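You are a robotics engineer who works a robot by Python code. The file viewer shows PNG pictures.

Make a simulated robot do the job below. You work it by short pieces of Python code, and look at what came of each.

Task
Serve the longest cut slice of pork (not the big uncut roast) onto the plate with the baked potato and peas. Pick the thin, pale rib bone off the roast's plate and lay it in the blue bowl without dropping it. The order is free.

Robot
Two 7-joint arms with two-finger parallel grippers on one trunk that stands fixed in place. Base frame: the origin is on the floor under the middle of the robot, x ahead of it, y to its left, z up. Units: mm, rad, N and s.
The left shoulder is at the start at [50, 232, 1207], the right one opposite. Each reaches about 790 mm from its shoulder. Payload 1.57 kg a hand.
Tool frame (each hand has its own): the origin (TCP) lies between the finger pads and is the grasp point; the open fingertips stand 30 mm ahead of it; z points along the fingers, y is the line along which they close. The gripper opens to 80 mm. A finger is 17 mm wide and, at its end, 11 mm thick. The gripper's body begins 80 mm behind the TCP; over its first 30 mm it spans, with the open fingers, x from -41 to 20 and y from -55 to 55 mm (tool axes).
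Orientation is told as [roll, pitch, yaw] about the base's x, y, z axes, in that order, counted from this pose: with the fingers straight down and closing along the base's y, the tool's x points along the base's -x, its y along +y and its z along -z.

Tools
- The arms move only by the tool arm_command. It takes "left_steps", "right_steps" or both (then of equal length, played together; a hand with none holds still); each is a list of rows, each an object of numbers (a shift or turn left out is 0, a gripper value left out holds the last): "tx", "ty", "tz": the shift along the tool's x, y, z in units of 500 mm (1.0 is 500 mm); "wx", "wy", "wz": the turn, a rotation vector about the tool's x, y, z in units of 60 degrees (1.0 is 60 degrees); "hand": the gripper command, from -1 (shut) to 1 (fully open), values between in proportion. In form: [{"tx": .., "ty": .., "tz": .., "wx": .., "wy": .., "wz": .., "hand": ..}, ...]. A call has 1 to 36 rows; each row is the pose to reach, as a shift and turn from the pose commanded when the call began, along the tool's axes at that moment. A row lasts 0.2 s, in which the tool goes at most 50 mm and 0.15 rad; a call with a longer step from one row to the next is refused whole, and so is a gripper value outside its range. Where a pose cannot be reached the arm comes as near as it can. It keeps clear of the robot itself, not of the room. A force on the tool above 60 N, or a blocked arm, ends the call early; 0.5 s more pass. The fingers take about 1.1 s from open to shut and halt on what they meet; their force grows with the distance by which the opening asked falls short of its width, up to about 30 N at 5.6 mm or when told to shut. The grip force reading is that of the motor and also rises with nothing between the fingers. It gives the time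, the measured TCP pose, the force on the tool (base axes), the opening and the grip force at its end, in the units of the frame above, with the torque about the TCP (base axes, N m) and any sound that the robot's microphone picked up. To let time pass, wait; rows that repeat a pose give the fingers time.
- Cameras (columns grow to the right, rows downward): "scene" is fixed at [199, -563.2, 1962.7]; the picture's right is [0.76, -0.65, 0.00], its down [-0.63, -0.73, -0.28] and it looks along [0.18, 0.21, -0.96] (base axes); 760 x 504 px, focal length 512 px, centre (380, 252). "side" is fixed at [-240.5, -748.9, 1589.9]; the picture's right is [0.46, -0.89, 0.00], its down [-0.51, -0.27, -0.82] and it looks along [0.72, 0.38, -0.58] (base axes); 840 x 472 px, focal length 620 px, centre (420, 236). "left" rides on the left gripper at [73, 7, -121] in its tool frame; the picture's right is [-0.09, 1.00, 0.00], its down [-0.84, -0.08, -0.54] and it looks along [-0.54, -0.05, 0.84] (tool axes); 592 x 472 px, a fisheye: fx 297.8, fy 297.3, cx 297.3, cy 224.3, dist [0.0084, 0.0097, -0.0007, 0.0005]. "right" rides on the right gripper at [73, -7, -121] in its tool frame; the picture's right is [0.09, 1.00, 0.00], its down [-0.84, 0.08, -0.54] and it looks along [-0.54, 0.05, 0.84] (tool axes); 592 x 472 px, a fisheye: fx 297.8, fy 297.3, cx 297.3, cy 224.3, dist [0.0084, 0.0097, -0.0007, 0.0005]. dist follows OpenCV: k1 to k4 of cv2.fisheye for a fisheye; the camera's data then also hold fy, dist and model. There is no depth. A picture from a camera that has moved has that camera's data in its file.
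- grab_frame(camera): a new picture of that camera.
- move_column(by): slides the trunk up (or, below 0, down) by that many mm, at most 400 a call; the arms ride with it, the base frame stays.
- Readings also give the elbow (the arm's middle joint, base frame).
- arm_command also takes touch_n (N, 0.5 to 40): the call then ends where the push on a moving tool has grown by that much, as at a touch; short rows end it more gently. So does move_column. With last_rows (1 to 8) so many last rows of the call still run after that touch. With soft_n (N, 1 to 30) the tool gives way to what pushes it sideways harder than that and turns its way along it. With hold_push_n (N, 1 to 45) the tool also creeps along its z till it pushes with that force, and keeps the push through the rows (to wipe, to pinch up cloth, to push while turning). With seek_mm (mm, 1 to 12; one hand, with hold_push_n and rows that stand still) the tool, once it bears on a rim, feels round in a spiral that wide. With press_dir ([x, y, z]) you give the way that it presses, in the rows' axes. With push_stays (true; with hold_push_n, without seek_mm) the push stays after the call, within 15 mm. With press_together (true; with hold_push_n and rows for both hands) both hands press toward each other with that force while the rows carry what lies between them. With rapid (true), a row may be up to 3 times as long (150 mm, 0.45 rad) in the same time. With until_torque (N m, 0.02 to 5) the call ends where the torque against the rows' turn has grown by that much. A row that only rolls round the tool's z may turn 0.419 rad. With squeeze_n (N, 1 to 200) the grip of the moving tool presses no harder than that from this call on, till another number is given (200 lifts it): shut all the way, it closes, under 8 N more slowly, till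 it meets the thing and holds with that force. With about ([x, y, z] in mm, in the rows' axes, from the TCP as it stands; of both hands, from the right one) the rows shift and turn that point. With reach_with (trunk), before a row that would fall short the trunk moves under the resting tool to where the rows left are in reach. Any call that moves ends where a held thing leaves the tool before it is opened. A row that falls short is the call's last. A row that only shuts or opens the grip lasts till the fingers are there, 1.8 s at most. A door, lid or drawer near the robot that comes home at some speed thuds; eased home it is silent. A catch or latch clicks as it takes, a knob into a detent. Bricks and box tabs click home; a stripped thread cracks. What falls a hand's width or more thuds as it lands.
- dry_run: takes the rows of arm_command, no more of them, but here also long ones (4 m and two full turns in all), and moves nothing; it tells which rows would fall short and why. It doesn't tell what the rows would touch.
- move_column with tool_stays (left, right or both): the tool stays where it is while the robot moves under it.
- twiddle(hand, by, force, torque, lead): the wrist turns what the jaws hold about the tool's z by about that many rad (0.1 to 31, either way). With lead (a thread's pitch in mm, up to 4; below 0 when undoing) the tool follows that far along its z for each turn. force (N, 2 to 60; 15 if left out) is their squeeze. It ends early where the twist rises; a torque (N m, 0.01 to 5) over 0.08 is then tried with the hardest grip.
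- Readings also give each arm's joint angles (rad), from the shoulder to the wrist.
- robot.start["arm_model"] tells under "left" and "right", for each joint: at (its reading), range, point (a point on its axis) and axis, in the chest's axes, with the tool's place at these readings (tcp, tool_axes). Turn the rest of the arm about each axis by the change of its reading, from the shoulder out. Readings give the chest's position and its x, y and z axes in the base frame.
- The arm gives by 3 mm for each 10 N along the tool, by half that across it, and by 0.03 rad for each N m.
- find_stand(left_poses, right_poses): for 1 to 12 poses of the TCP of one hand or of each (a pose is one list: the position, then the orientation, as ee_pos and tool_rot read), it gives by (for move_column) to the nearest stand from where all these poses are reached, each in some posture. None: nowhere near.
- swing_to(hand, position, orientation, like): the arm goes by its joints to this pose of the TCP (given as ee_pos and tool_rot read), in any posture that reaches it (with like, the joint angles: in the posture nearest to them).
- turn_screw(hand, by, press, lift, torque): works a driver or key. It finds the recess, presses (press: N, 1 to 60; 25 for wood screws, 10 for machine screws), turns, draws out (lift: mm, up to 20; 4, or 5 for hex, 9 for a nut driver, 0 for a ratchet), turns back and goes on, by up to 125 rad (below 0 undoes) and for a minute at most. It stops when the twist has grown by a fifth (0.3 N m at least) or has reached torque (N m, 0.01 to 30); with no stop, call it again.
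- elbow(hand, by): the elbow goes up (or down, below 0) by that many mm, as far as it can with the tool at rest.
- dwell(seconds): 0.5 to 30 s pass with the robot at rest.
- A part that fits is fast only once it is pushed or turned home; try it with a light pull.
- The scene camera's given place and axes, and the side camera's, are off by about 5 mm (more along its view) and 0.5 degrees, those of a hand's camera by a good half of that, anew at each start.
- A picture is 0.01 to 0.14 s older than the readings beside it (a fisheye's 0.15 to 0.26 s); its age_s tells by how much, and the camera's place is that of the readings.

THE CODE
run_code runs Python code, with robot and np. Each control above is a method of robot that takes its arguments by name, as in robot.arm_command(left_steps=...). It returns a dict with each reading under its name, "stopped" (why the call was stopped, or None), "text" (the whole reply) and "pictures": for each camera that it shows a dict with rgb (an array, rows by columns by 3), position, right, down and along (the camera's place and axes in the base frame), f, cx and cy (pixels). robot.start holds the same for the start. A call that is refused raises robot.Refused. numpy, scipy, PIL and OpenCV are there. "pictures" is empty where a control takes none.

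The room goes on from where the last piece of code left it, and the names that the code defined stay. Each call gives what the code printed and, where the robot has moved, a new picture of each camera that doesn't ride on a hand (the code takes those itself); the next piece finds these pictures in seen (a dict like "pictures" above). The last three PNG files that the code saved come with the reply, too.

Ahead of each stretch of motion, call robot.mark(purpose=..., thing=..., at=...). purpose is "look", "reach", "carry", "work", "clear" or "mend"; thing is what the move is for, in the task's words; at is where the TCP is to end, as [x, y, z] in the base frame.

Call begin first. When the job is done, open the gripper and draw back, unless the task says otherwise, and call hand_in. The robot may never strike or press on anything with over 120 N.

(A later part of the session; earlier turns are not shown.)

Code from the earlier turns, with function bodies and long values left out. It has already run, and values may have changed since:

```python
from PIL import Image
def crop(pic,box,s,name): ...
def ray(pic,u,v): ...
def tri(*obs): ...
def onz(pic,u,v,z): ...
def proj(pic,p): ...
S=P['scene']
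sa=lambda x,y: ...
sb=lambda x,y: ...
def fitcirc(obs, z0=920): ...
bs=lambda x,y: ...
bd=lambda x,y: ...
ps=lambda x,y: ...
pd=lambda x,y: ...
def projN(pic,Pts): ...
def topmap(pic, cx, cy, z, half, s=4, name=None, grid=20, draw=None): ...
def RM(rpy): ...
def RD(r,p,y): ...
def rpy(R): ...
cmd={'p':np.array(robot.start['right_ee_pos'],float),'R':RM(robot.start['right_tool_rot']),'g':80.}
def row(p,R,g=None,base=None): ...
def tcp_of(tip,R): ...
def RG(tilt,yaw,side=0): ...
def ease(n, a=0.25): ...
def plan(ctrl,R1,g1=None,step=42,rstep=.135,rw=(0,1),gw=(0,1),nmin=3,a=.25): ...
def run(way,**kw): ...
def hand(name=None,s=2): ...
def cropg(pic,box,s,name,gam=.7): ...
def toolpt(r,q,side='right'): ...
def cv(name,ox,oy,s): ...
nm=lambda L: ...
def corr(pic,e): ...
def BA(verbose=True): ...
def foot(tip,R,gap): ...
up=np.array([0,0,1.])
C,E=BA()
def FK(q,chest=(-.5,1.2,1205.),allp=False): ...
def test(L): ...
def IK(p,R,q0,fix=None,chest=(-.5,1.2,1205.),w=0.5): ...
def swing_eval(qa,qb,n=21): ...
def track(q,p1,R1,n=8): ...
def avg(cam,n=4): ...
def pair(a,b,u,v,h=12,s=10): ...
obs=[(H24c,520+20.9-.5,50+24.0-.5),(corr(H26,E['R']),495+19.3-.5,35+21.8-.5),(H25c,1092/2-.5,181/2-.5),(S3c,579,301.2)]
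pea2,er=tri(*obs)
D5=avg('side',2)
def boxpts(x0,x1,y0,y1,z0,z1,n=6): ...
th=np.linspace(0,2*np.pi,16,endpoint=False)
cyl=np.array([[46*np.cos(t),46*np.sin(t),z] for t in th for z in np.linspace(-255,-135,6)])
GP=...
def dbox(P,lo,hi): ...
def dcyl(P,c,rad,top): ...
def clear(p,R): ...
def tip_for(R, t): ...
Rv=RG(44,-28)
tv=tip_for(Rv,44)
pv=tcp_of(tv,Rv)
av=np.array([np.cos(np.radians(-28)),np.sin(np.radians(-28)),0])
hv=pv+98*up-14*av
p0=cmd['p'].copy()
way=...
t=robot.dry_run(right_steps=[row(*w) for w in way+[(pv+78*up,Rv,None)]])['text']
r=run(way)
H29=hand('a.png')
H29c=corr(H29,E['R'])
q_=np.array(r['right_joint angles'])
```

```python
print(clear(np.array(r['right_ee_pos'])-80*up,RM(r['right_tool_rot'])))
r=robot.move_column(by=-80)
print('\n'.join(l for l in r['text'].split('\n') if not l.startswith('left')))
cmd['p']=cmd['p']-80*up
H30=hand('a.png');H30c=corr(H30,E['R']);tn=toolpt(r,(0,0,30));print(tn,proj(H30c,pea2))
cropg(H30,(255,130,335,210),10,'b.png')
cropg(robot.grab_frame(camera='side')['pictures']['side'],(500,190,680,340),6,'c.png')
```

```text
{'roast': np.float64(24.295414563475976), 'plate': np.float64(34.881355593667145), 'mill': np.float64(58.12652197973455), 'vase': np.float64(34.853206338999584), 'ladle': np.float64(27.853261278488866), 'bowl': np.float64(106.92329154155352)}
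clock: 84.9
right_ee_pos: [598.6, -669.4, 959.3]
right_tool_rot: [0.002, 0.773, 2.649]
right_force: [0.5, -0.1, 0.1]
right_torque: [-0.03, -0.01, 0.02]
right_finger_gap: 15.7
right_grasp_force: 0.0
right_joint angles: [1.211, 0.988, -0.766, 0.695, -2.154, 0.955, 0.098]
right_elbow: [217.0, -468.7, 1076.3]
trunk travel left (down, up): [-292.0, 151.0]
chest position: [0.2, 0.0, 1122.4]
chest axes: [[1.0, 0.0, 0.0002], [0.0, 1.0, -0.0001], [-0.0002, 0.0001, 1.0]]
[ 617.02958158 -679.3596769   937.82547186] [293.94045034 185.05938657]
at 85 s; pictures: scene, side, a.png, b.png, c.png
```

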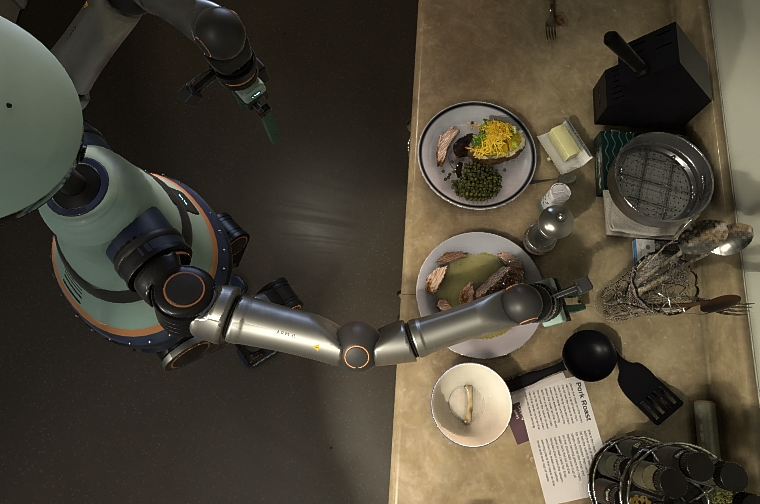

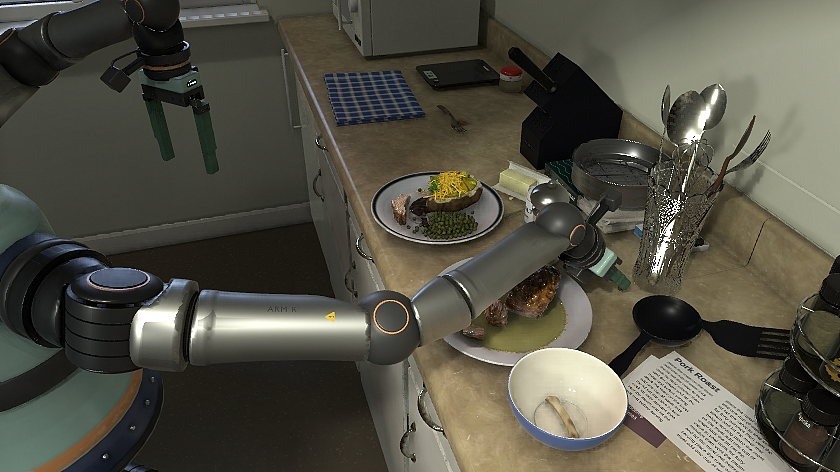

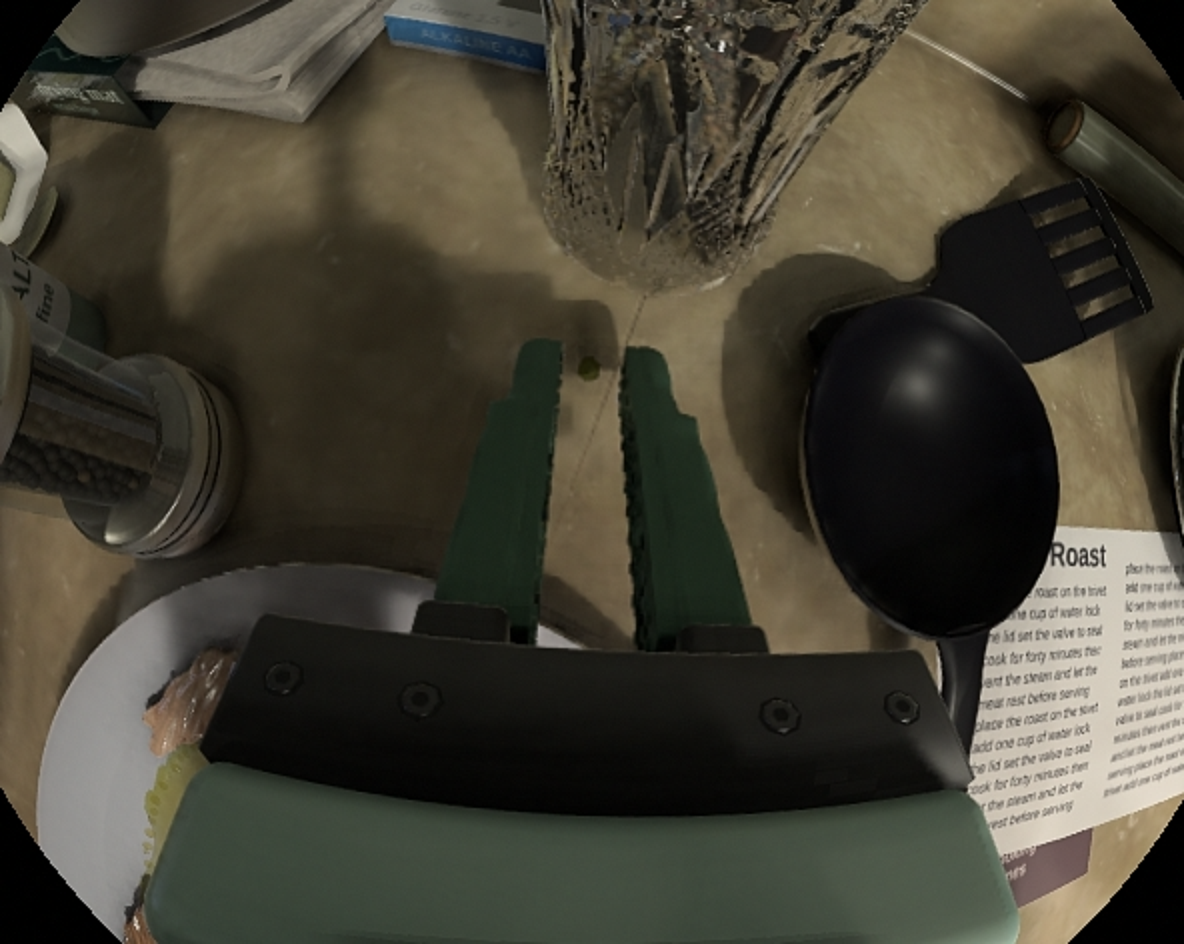

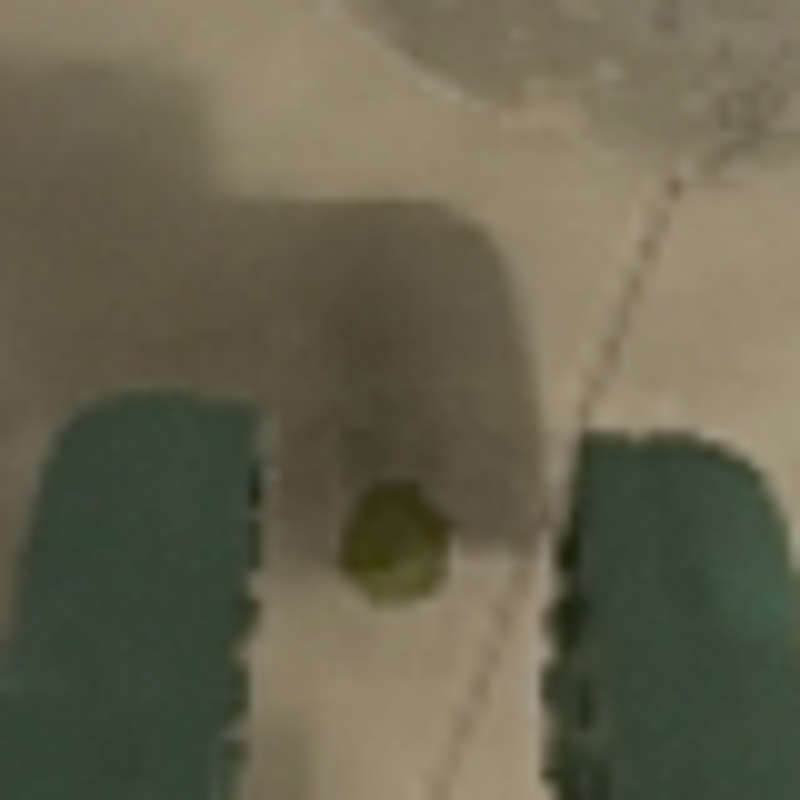

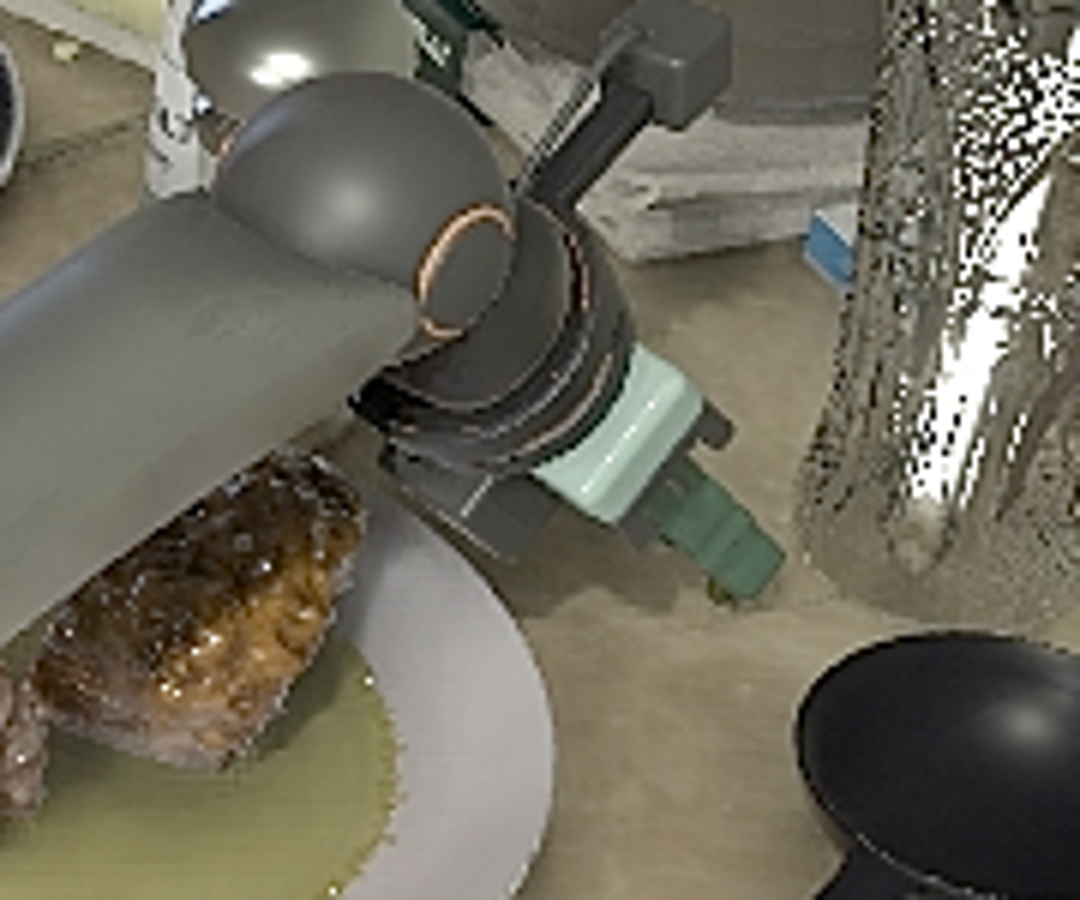

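```python
pea2b=onz(H30c,294.0,183.8,915);print(pea2b)
tv=np.r_[pea2b[:2],911.3]-0.3*av+8.5*Rv[:,0];pv=tcp_of(tv,Rv)
bias=np.array(r['right_ee_pos'])-cmd['p'];print(bias)
p0=cmd['p'].copy();p1=pv+4*up-np.r_[bias[:2],0]*.5
way=[(p0+(p1-p0)*np.array([a,a,b]),Rv,None) for a,b in [(.15,.1),(.4,.3),(.7,.52),(.92,.74),(1,.9),(1,1)]]+[(p1-d*up,Rv,None) for d in np.arange(1,10,.9)]
print(robot.dry_run(right_steps=[row(*w) for w in way])['text'])
robot.mark(purpose='mend',thing='stray pea on the counter',at=[float(x) for x in pv])
r=run(way,touch_n=2.2)
H31=hand('a.png');H31c=corr(H31,E['R']);print('corner',toolpt(r,(-8.5,0,30)),proj(H31c,pea2b),proj(H31c,toolpt(r,(-8.5,0,30))+[0,0,3.6]))
cropg(H31,(255,140,335,220),10,'b.png')
cropg(robot.grab_frame(camera='side')['pictures']['side'],(530,220,660,330),8,'c.png')
```

```text
[ 624.95460311 -684.79623207  915.        ]
[0.64593754 1.04478747 2.51520984]
every row is in reach
clock: 88.2
right_ee_pos: [612.6, -678.6, 943.4]
right_tool_rot: [0.002, 0.773, 2.649]
right_force: [0.7, 0.2, 0.2]
right_torque: [0.0, -0.02, 0.02]
right_finger_gap: 15.7
right_grasp_force: 0.2
right_joint angles: [1.299, 0.871, -0.766, 0.426, -2.143, 0.869, -0.058]
right_elbow: [248.0, -449.2, 1082.1]
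right joints allow a turn about the tool's z of: [3.142, -2.967]
trunk travel left (down, up): [-292.0, 151.0]
chest position: [0.4, -0.1, 1122.4]
stopped in row 13 (right hand): the force on the tool changed by as much as was asked; the commanded pose now lies on the row's line, as far along as the tool got
cmd [ 612.6 -678.6  943.4] [2.000e-03 7.730e-01 2.649e+00]
corner [ 625.66850311 -685.68226258  915.99004226] [293.94527512 199.66071726] [295.34375899 195.59562829]
at 88 s; pictures: scene, side, a.png, b.png, c.png
```

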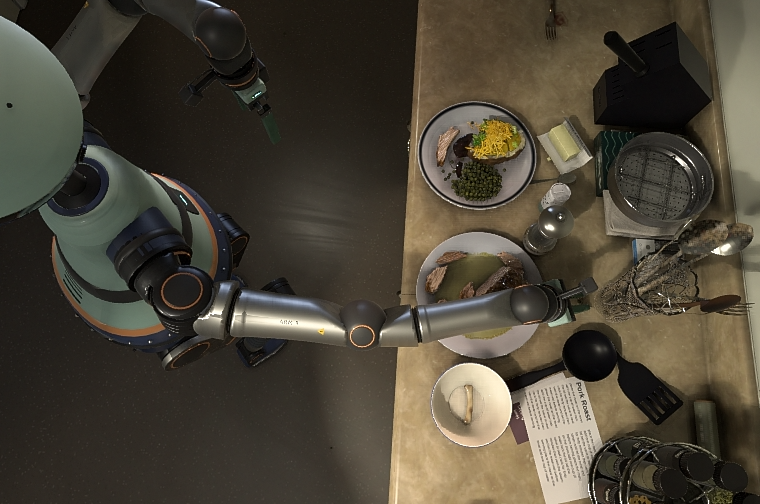

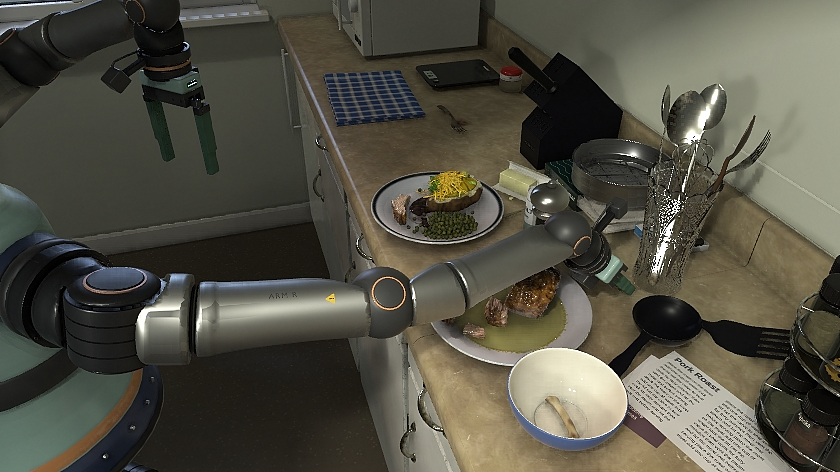

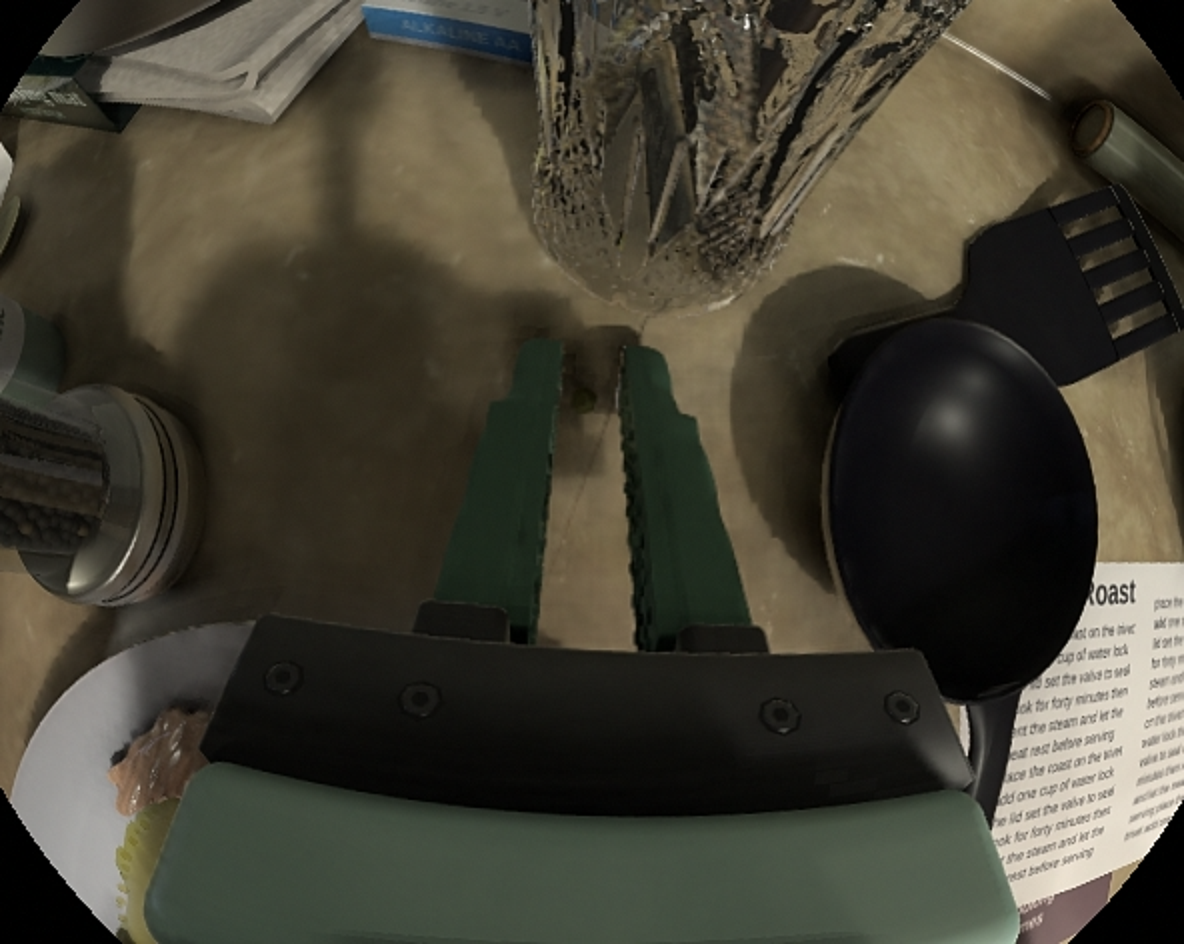

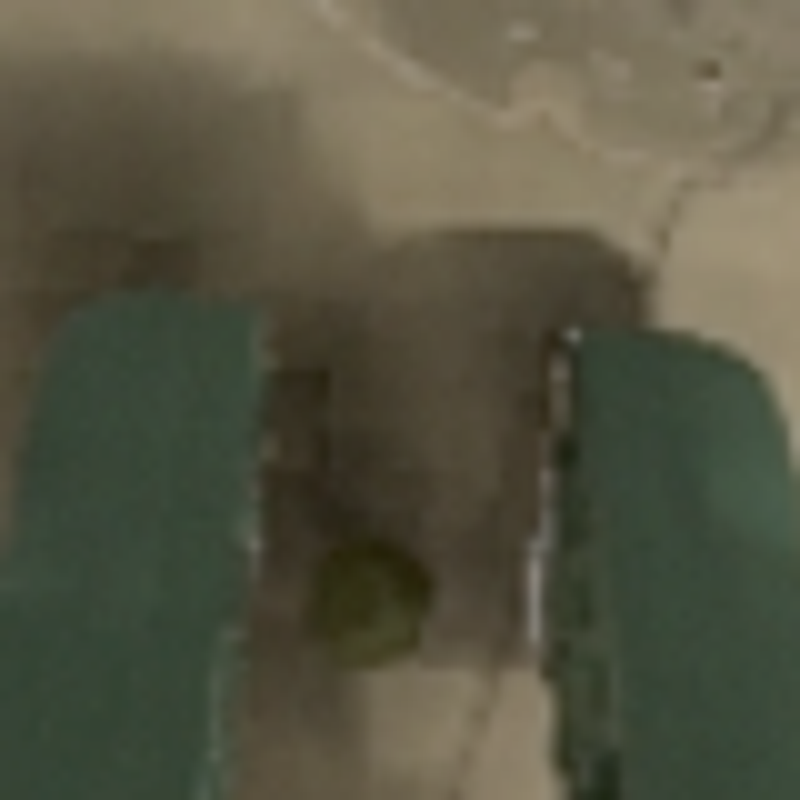

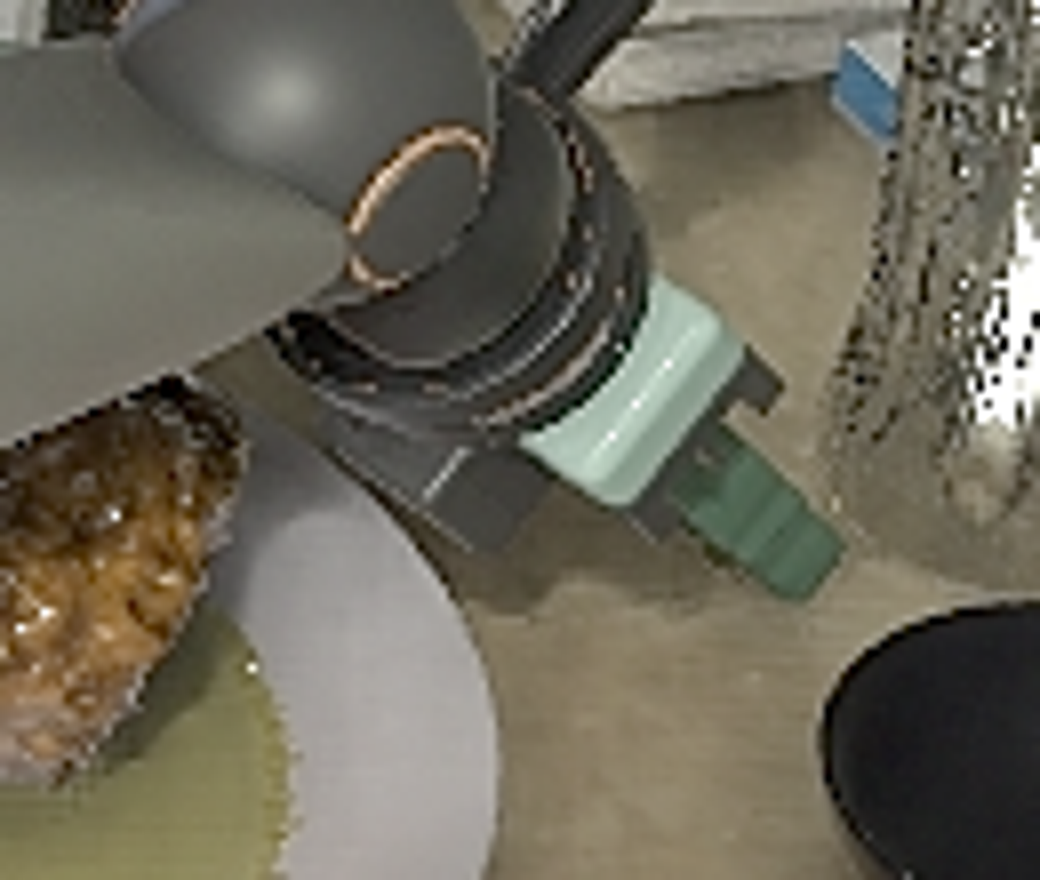

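```python
D6=avg('side',5);S6=avg('scene',3)
cropg(D6,(600,270,650,310),20,'a.png',gam=.8)
a=np.hstack([np.array(Image.fromarray(p['rgb']).crop((490,270,580,340)).resize((630,490),Image.BICUBIC)) for p in (D5,D6)]);Image.fromarray(a).save('b.png')
D6c=corr(D6,E['D'])
for q in [(-8.5,8,30),(-8.5,19,30),(8.5,19,30)]: print(q,(proj(D6c,toolpt(r,q))-[600,270]+.5)*20)
print('pea',(np.array([619.5,288.7])-[600,270]+.5)*20)
print(tri((H31c,291.7,199.8),(H30c,294.0,183.8),*obs[:3]))
```

```text
(-8.5, 8, 30) [486.18247308 371.2683313 ]
(-8.5, 19, 30) [589.86854764 441.87986048]
(8.5, 19, 30) [715.44387409 279.0634729 ]
pea [400. 384.]
(array([ 625.1, -684.7,  914.2]), [1.1, 0.2, 0.9, 0.7, 0.9])
at 88 s; pictures: a.png, b.png
```

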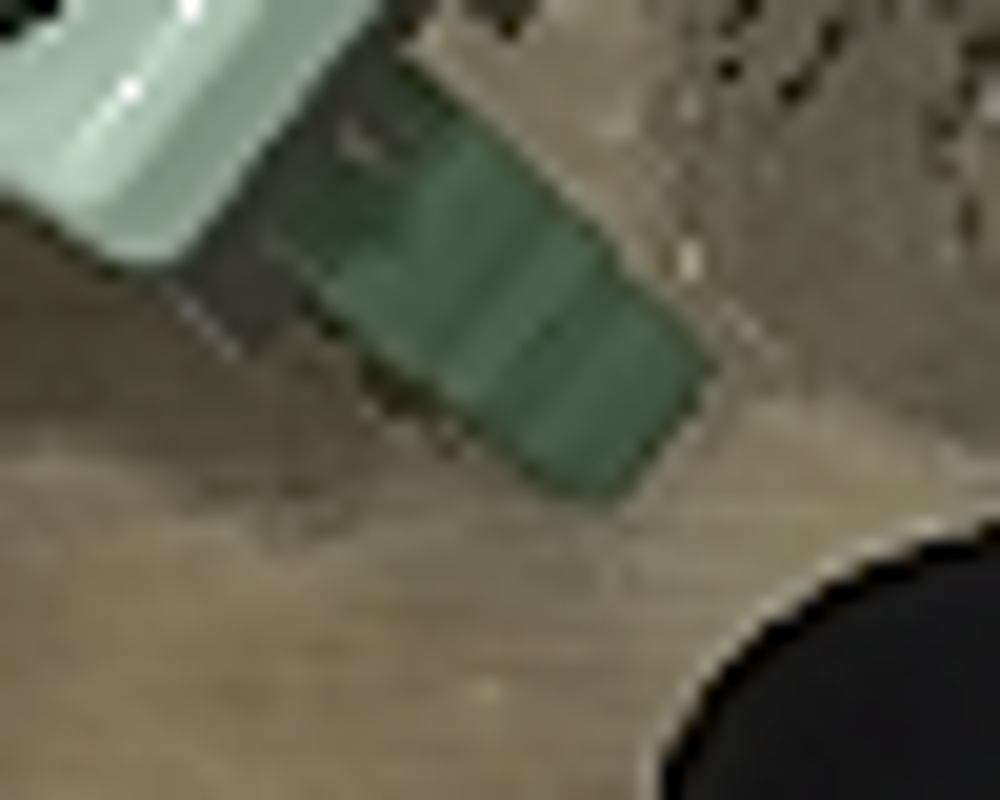

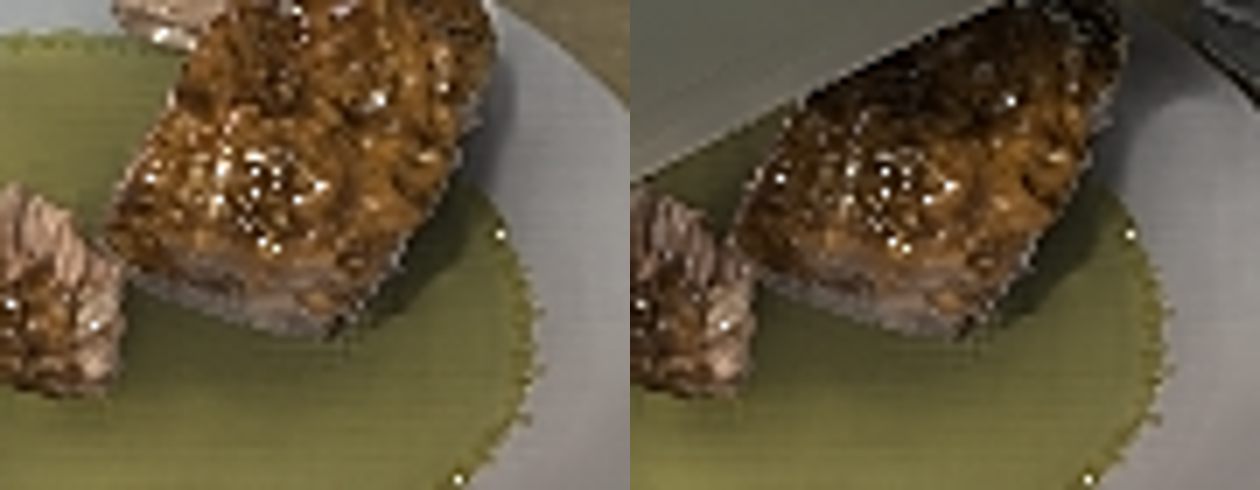

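```python
nv=np.array([-av[1],av[0],0]);p0=cmd['p'].copy();Rc=cmd['R'];sh=-2.2*av+1.4*nv
r=run([(p0+.5*sh+.6*up,Rc,None),(p0+sh+.6*up,Rc,None)]+[(p0+sh-d*up,Rc,None) for d in (0.2,1,1.8,2.6,3.4,4.2,5)],touch_n=2.2)
H32=hand();H32c=corr(H32,E['R']);print('corner',toolpt(r,(-8.5,0,30)),(proj(H32c,toolpt(r,(-8.5,0,30))+[0,0,3.6])-[255,140]+.5)*10)
cropg(H32,(255,140,335,220),10,'b.png')
```

```text
clock: 89.8
right_ee_pos: [609.1, -675.6, 941.7]
right_tool_rot: [0.002, 0.773, 2.649]
right_force: [-0.1, -0.4, 0.2]
right_torque: [0.03, -0.01, 0.0]
right_finger_gap: 15.7
right_grasp_force: 0.0
right_joint angles: [1.267, 0.899, -0.77, 0.496, -2.145, 0.883, -0.012]
right_elbow: [238.1, -453.3, 1079.3]
right joints allow a turn about the tool's z of: [3.142, -2.967]
trunk travel left (down, up): [-292.0, 151.0]
chest position: [0.4, 0.0, 1122.4]
stopped in row 6 (right hand): the force on the tool changed by as much as was asked; the commanded pose now lies on the row's line, as far along as the tool got
cmd [ 609.1 -675.6  941.7] [2.000e-03 7.730e-01 2.649e+00]
corner [ 622.16850311 -682.68226258  914.29004226] [385.74617555 576.63686794]
at 90 s; pictures: scene, side, b.png
```

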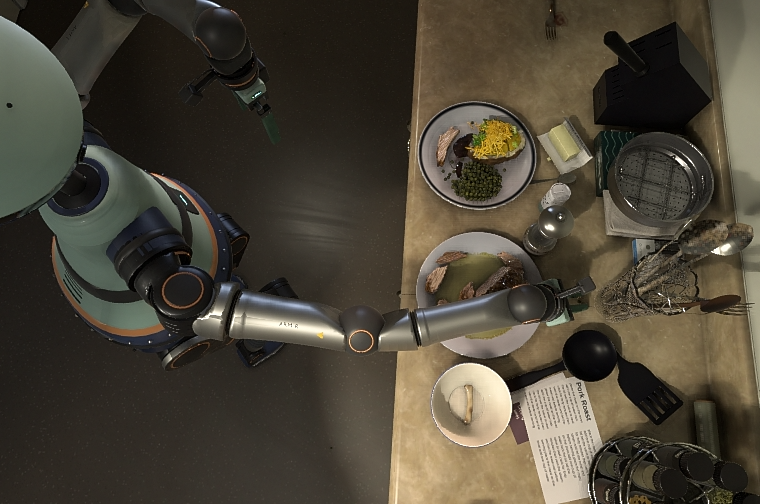

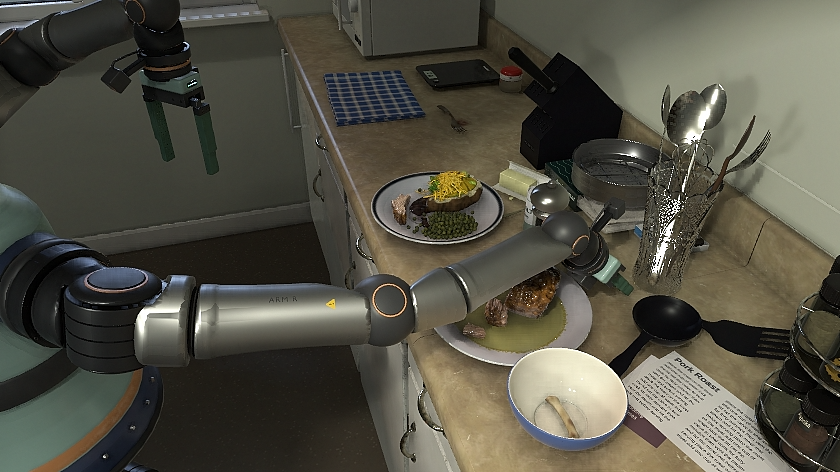

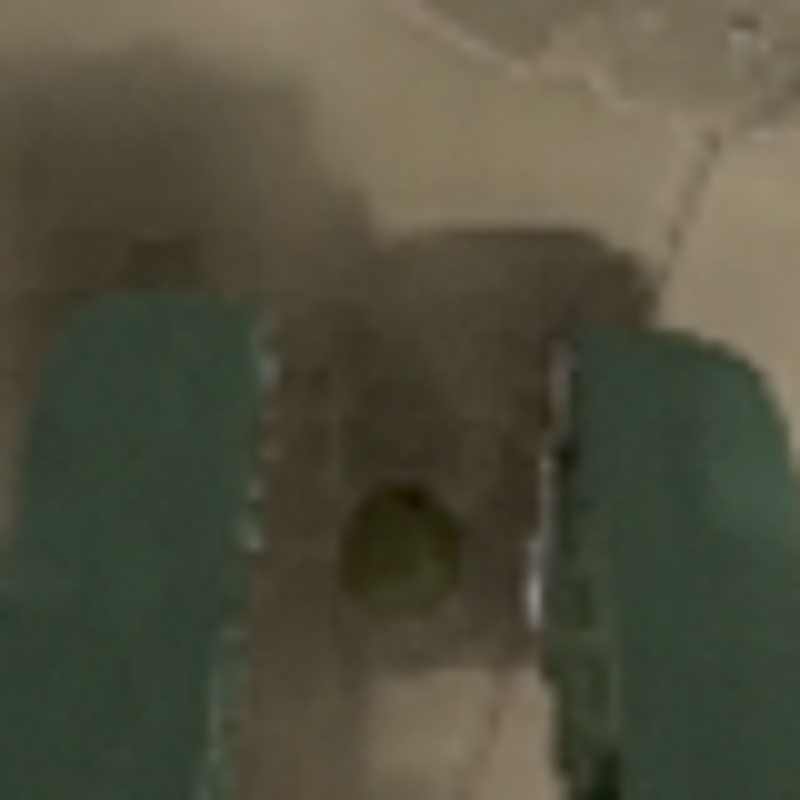

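```python
r=run([(cmd['p'],cmd['R'],3.5)],squeeze_n=3)
H33=hand();cropg(H33,(255,140,335,220),10,'b.png')
if 3.9<r['right_finger_gap']<7:
    robot.mark(purpose='mend',thing='stray pea on the counter',at=[592.,-288.,964.])
    r=robot.move_column(by=80)
    print('\n'.join(l for l in r['text'].split('\n') if not l.startswith('left')))
    cmd['p']=cmd['p']+80*up
    H34=hand('a.png');cropg(H34,(255,140,335,220),10,'c.png')
```

```text
clock: 91.4
right_ee_pos: [609.5, -675.8, 941.7]
right_tool_rot: [0.002, 0.771, 2.649]
right_force: [-0.3, -0.6, 0.8]
right_mean force: [0.11, 0.0, 0.25]
right_torque: [0.01, -0.03, -0.04]
right_finger_gap: 4.0
right_grasp_force: 0.1
right_joint angles: [1.272, 0.894, -0.77, 0.487, -2.145, 0.883, -0.017]
right_elbow: [238.3, -452.5, 1078.0]
right joints allow a turn about the tool's z of: [3.142, -2.967]
trunk travel left (down, up): [-292.0, 151.0]
chest position: [0.4, -0.1, 1122.4]
cmd [ 609.1 -675.6  941.7] [2.000e-03 7.730e-01 2.649e+00]
clock: 93.2
right_ee_pos: [609.9, -674.6, 1020.2]
right_tool_rot: [0.002, 0.771, 2.649]
right_force: [-0.1, 0.2, 0.2]
right_torque: [0.02, 0.0, 0.0]
right_finger_gap: 4.0
right_grasp_force: 0.4
right_joint angles: [1.279, 0.895, -0.785, 0.483, -2.136, 0.881, -0.017]
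right_elbow: [240.5, -450.6, 1161.5]
trunk travel left (down, up): [-372.0, 71.0]
chest position: [-0.3, 0.3, 1200.8]
chest axes: [[1.0, 0.0, -0.0002], [0.0, 1.0, 0.0001], [0.0002, -0.0001, 1.0]]
at 93 s; pictures: scene, side, b.png, a.png, c.png
```

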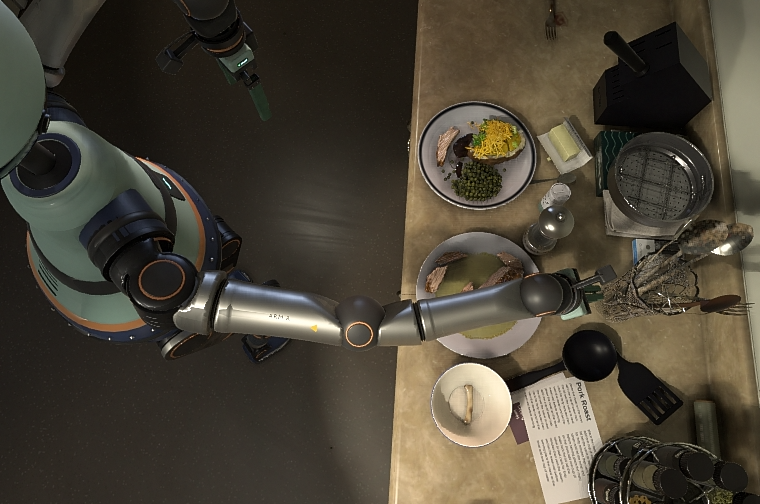

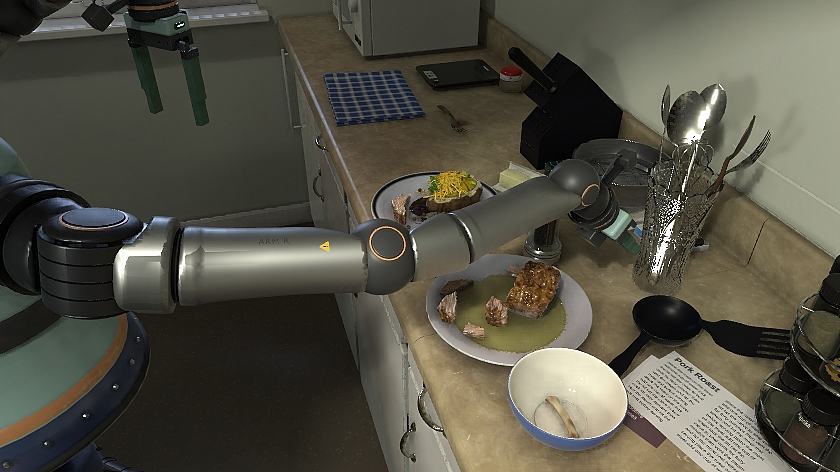

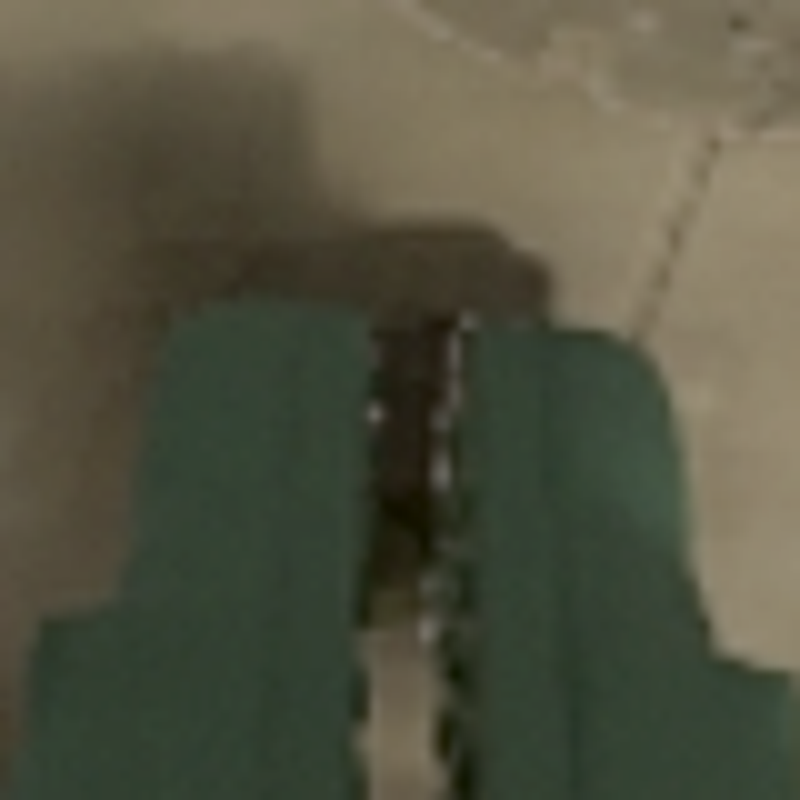

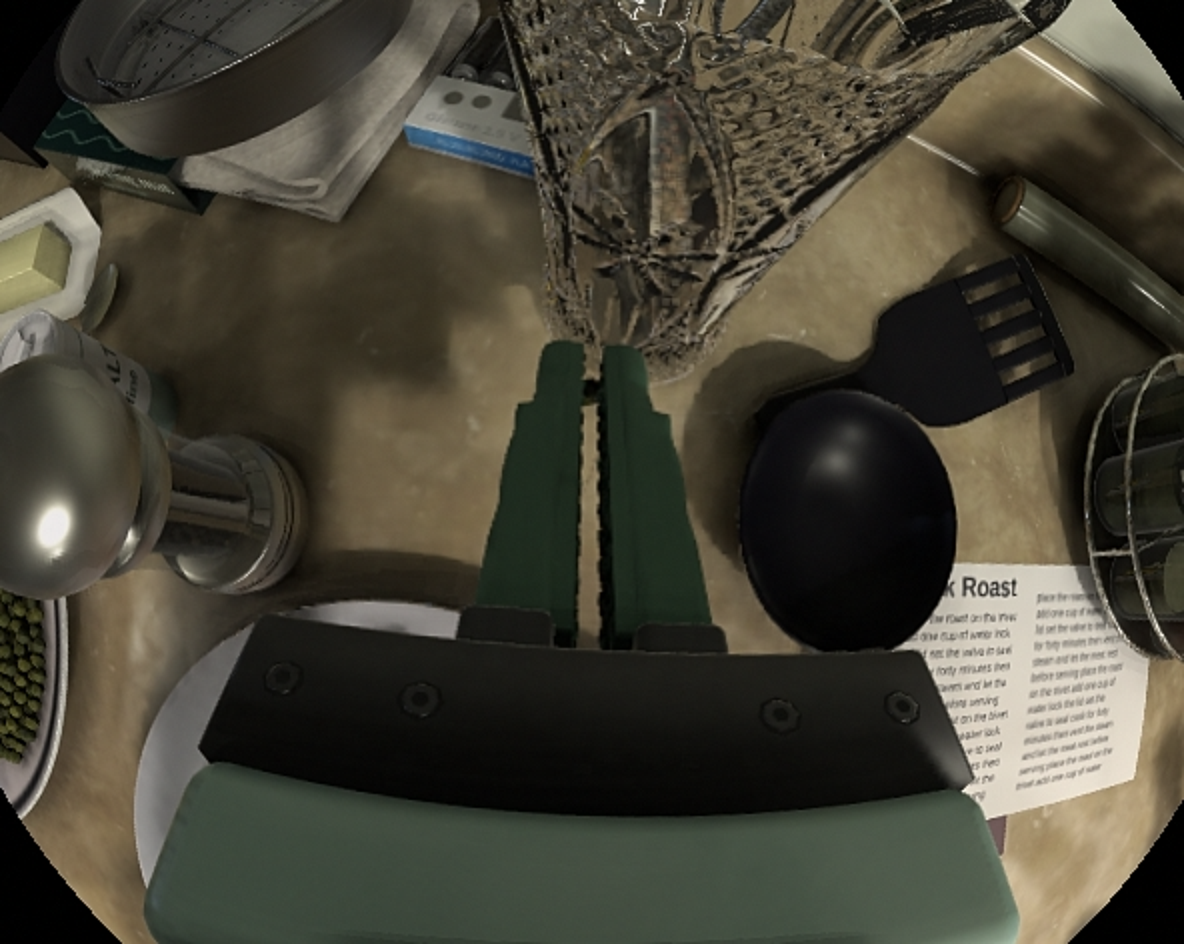

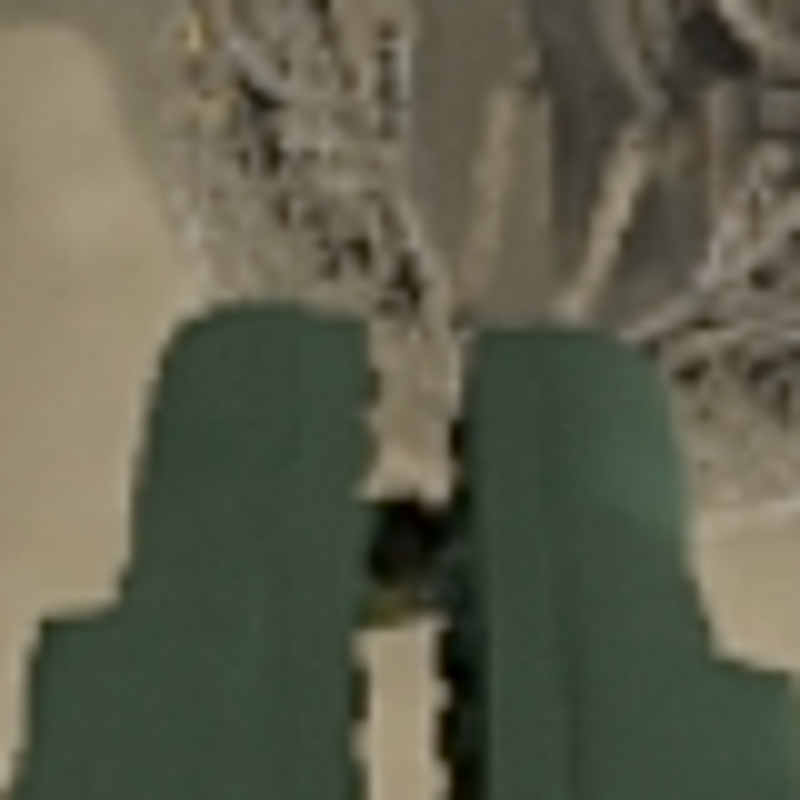

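```python
Rd=RG(15,12);pd2=tcp_of([599.,-289.,934.],Rd);p0=cmd['p'].copy()
way=plan([np.array([490,-600,1070.]),np.array([500,-380,1080.]),pd2+85*up,pd2+8*up],Rd,None,step=40,a=.25,rw=(.15,.88))+[(pd2+3*up,Rd,None),(pd2,Rd,None)]
print([min(int(v) for v in clear(p,R).values()) for p,R,_ in way]);print([ (p+30*R[:,2]).round(0).tolist() for p,R,_ in way][-7:])
t=robot.dry_run(right_steps=[row(*w) for w in way])['text'];print(t)
robot.mark(purpose='mend',thing='stray pea on the counter',at=[float(x) for x in pd2])
if t.startswith('every'):
    r=run(way);print(toolpt(r,(0,0,30)))
    H35=hand('a.png')
```

```text
[26, 39, 62, 50, 53, 58, 62, 76, 100, 100, 100, 109, 119, 118, 115, 114, 113, 112]
[[575.0, -327.0, 1004.0], [589.0, -301.0, 982.0], [597.0, -291.0, 959.0], [599.0, -289.0, 946.0], [599.0, -289.0, 942.0], [599.0, -289.0, 937.0], [599.0, -289.0, 934.0]]
every row is in reach
clock: 98.0
right_ee_pos: [590.9, -291.5, 964.0]
right_tool_rot: [-0.007, 0.262, -2.934]
right_force: [0.3, -0.8, -0.6]
right_torque: [0.05, 0.02, -0.01]
right_finger_gap: 4.0
right_grasp_force: 0.0
right_joint angles: [1.162, 0.677, -0.963, 1.246, -2.037, 1.518, 0.215]
right_elbow: [277.3, -405.5, 1115.2]
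right joints allow a turn about the tool's z of: [3.142, -3.142]
trunk travel left (down, up): [-372.0, 71.0]
chest position: [-0.5, 0.4, 1200.9]
cmd [ 591.4 -290.6  963. ] [ 0.     0.262 -2.932]
[ 598.46008573 -289.69303579  935.02449338]
at 98 s; pictures: scene, side, a.png
```

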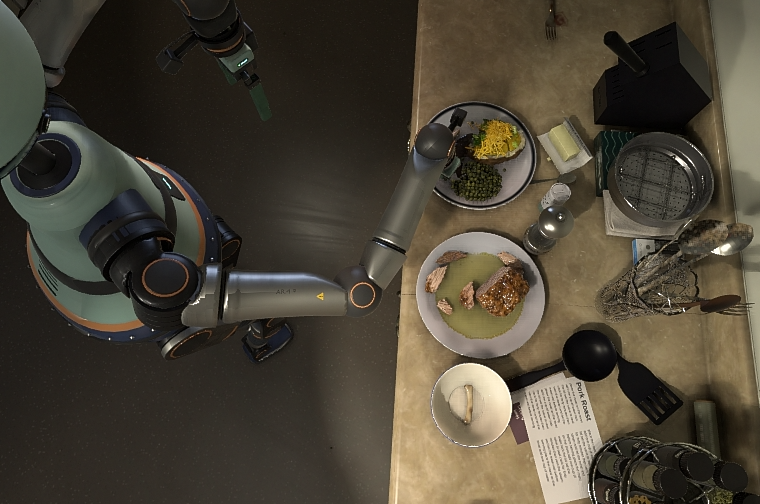

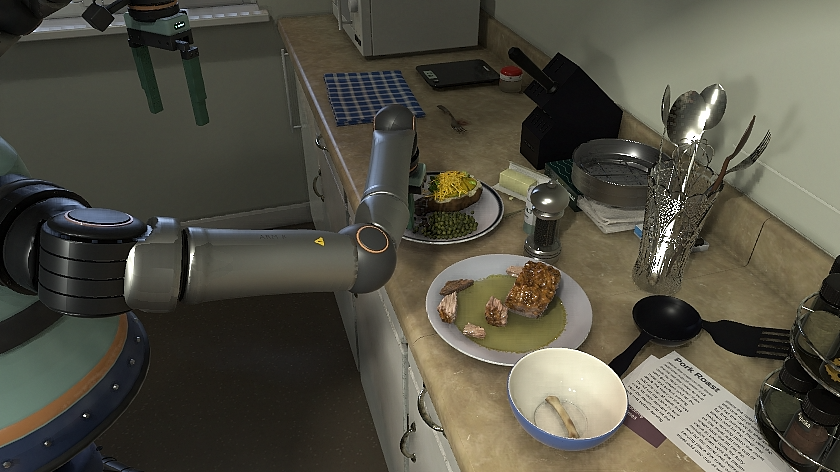

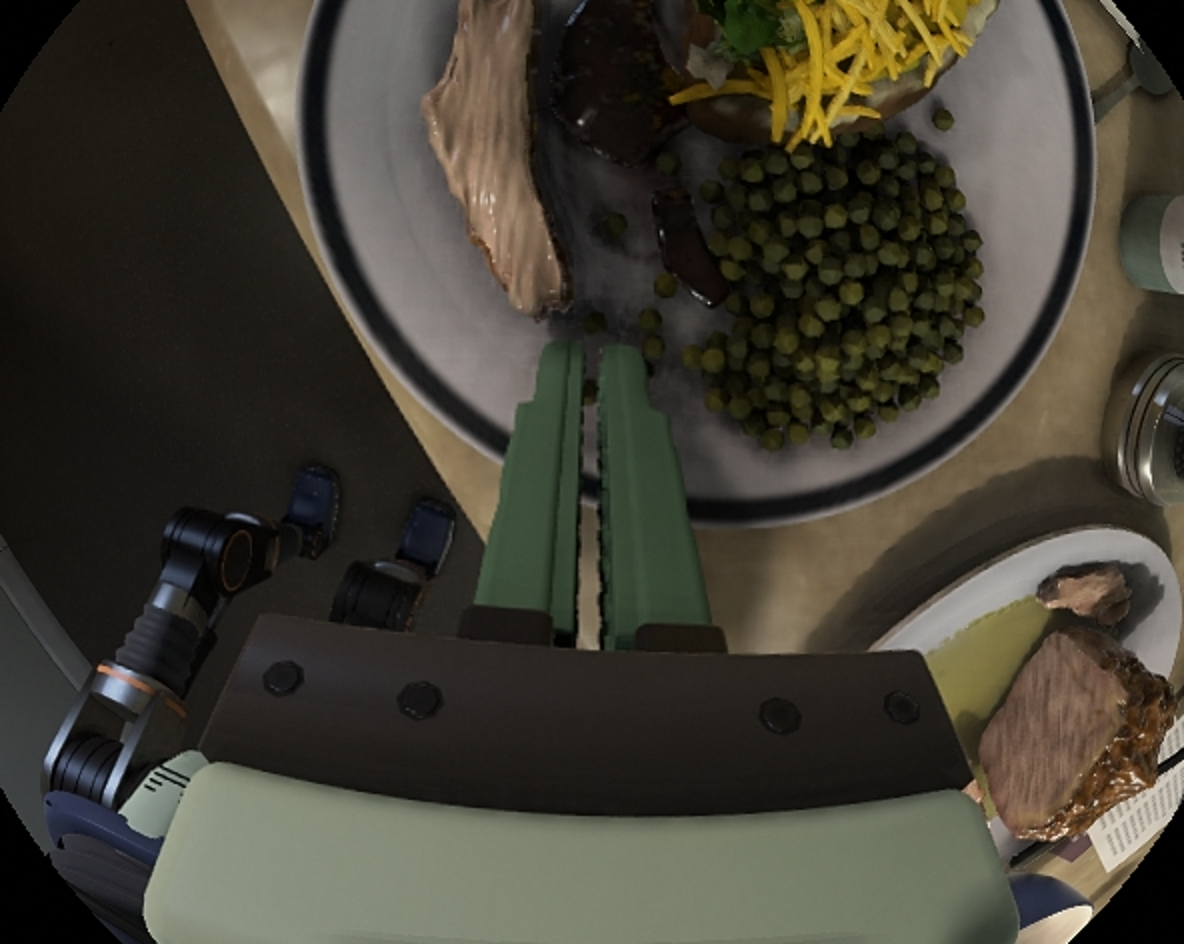

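```python
p0=cmd['p'].copy();pe=np.array([430.,-310.,1100.])
robot.mark(purpose='clear',thing='stray pea on the counter',at=[float(x) for x in pe])
r=run([(p0,cmd['R'],11.)])
H36=hand('b.png')
way=plan([p0+90*up,pe+np.array([70,5,0]),pe],RG(18,12),80,step=36,a=.3,gw=(.25,.95))
t=robot.dry_run(right_steps=[row(*w) for w in way])['text'];print(t)
if t.startswith('every'):
    r=run(way,squeeze_n=200)
S7=avg('scene',3);D7=avg('side',3)
a=np.hstack([np.array(Image.fromarray(p['rgb']).crop((395,80,655,470)).resize((780,1170),Image.BICUBIC)) for p in (S,S7)]);Image.fromarray(a).save('a.png')
a=np.hstack([topmap(corr(p,E['S']),480,-535,936,140,2.6,None,grid=20) for p in (S,S7)]);Image.fromarray(a).save('c.png')
```

```text
clock: 98.7
right_ee_pos: [590.9, -291.5, 963.7]
right_tool_rot: [-0.007, 0.264, -2.934]
right_force: [0.8, 0.0, -0.4]
right_mean force: [0.09, 0.18, 0.1]
right_torque: [-0.03, 0.01, 0.02]
right_finger_gap: 11.1
right_grasp_force: 0.1
right_joint angles: [1.161, 0.677, -0.963, 1.246, -2.037, 1.518, 0.215]
right_elbow: [277.3, -405.5, 1115.2]
right joints allow a turn about the tool's z of: [3.142, -3.142]
trunk travel left (down, up): [-372.0, 71.0]
chest position: [-0.5, 0.4, 1200.9]
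cmd [ 591.4 -290.6  963. ] [ 0.     0.262 -2.932]
every row is in reach
clock: 101.3
right_ee_pos: [430.4, -310.5, 1101.1]
right_tool_rot: [-0.002, 0.315, -2.926]
right_force: [-0.1, 0.7, -0.2]
right_torque: [0.02, 0.0, -0.01]
right_finger_gap: 80.0
right_grasp_force: 0.0
right_joint angles: [1.176, 1.14, -0.731, 2.012, -1.696, 1.803, 0.538]
right_elbow: [181.6, -491.0, 1161.9]
right joints allow a turn about the tool's z of: [2.443, -3.491]
trunk travel left (down, up): [-372.0, 71.0]
chest position: [-0.5, 0.4, 1200.9]
cmd [ 430. -310. 1100.] [ 0.     0.314 -2.932]
at 101 s; pictures: scene, side, b.png, a.png, c.png
```

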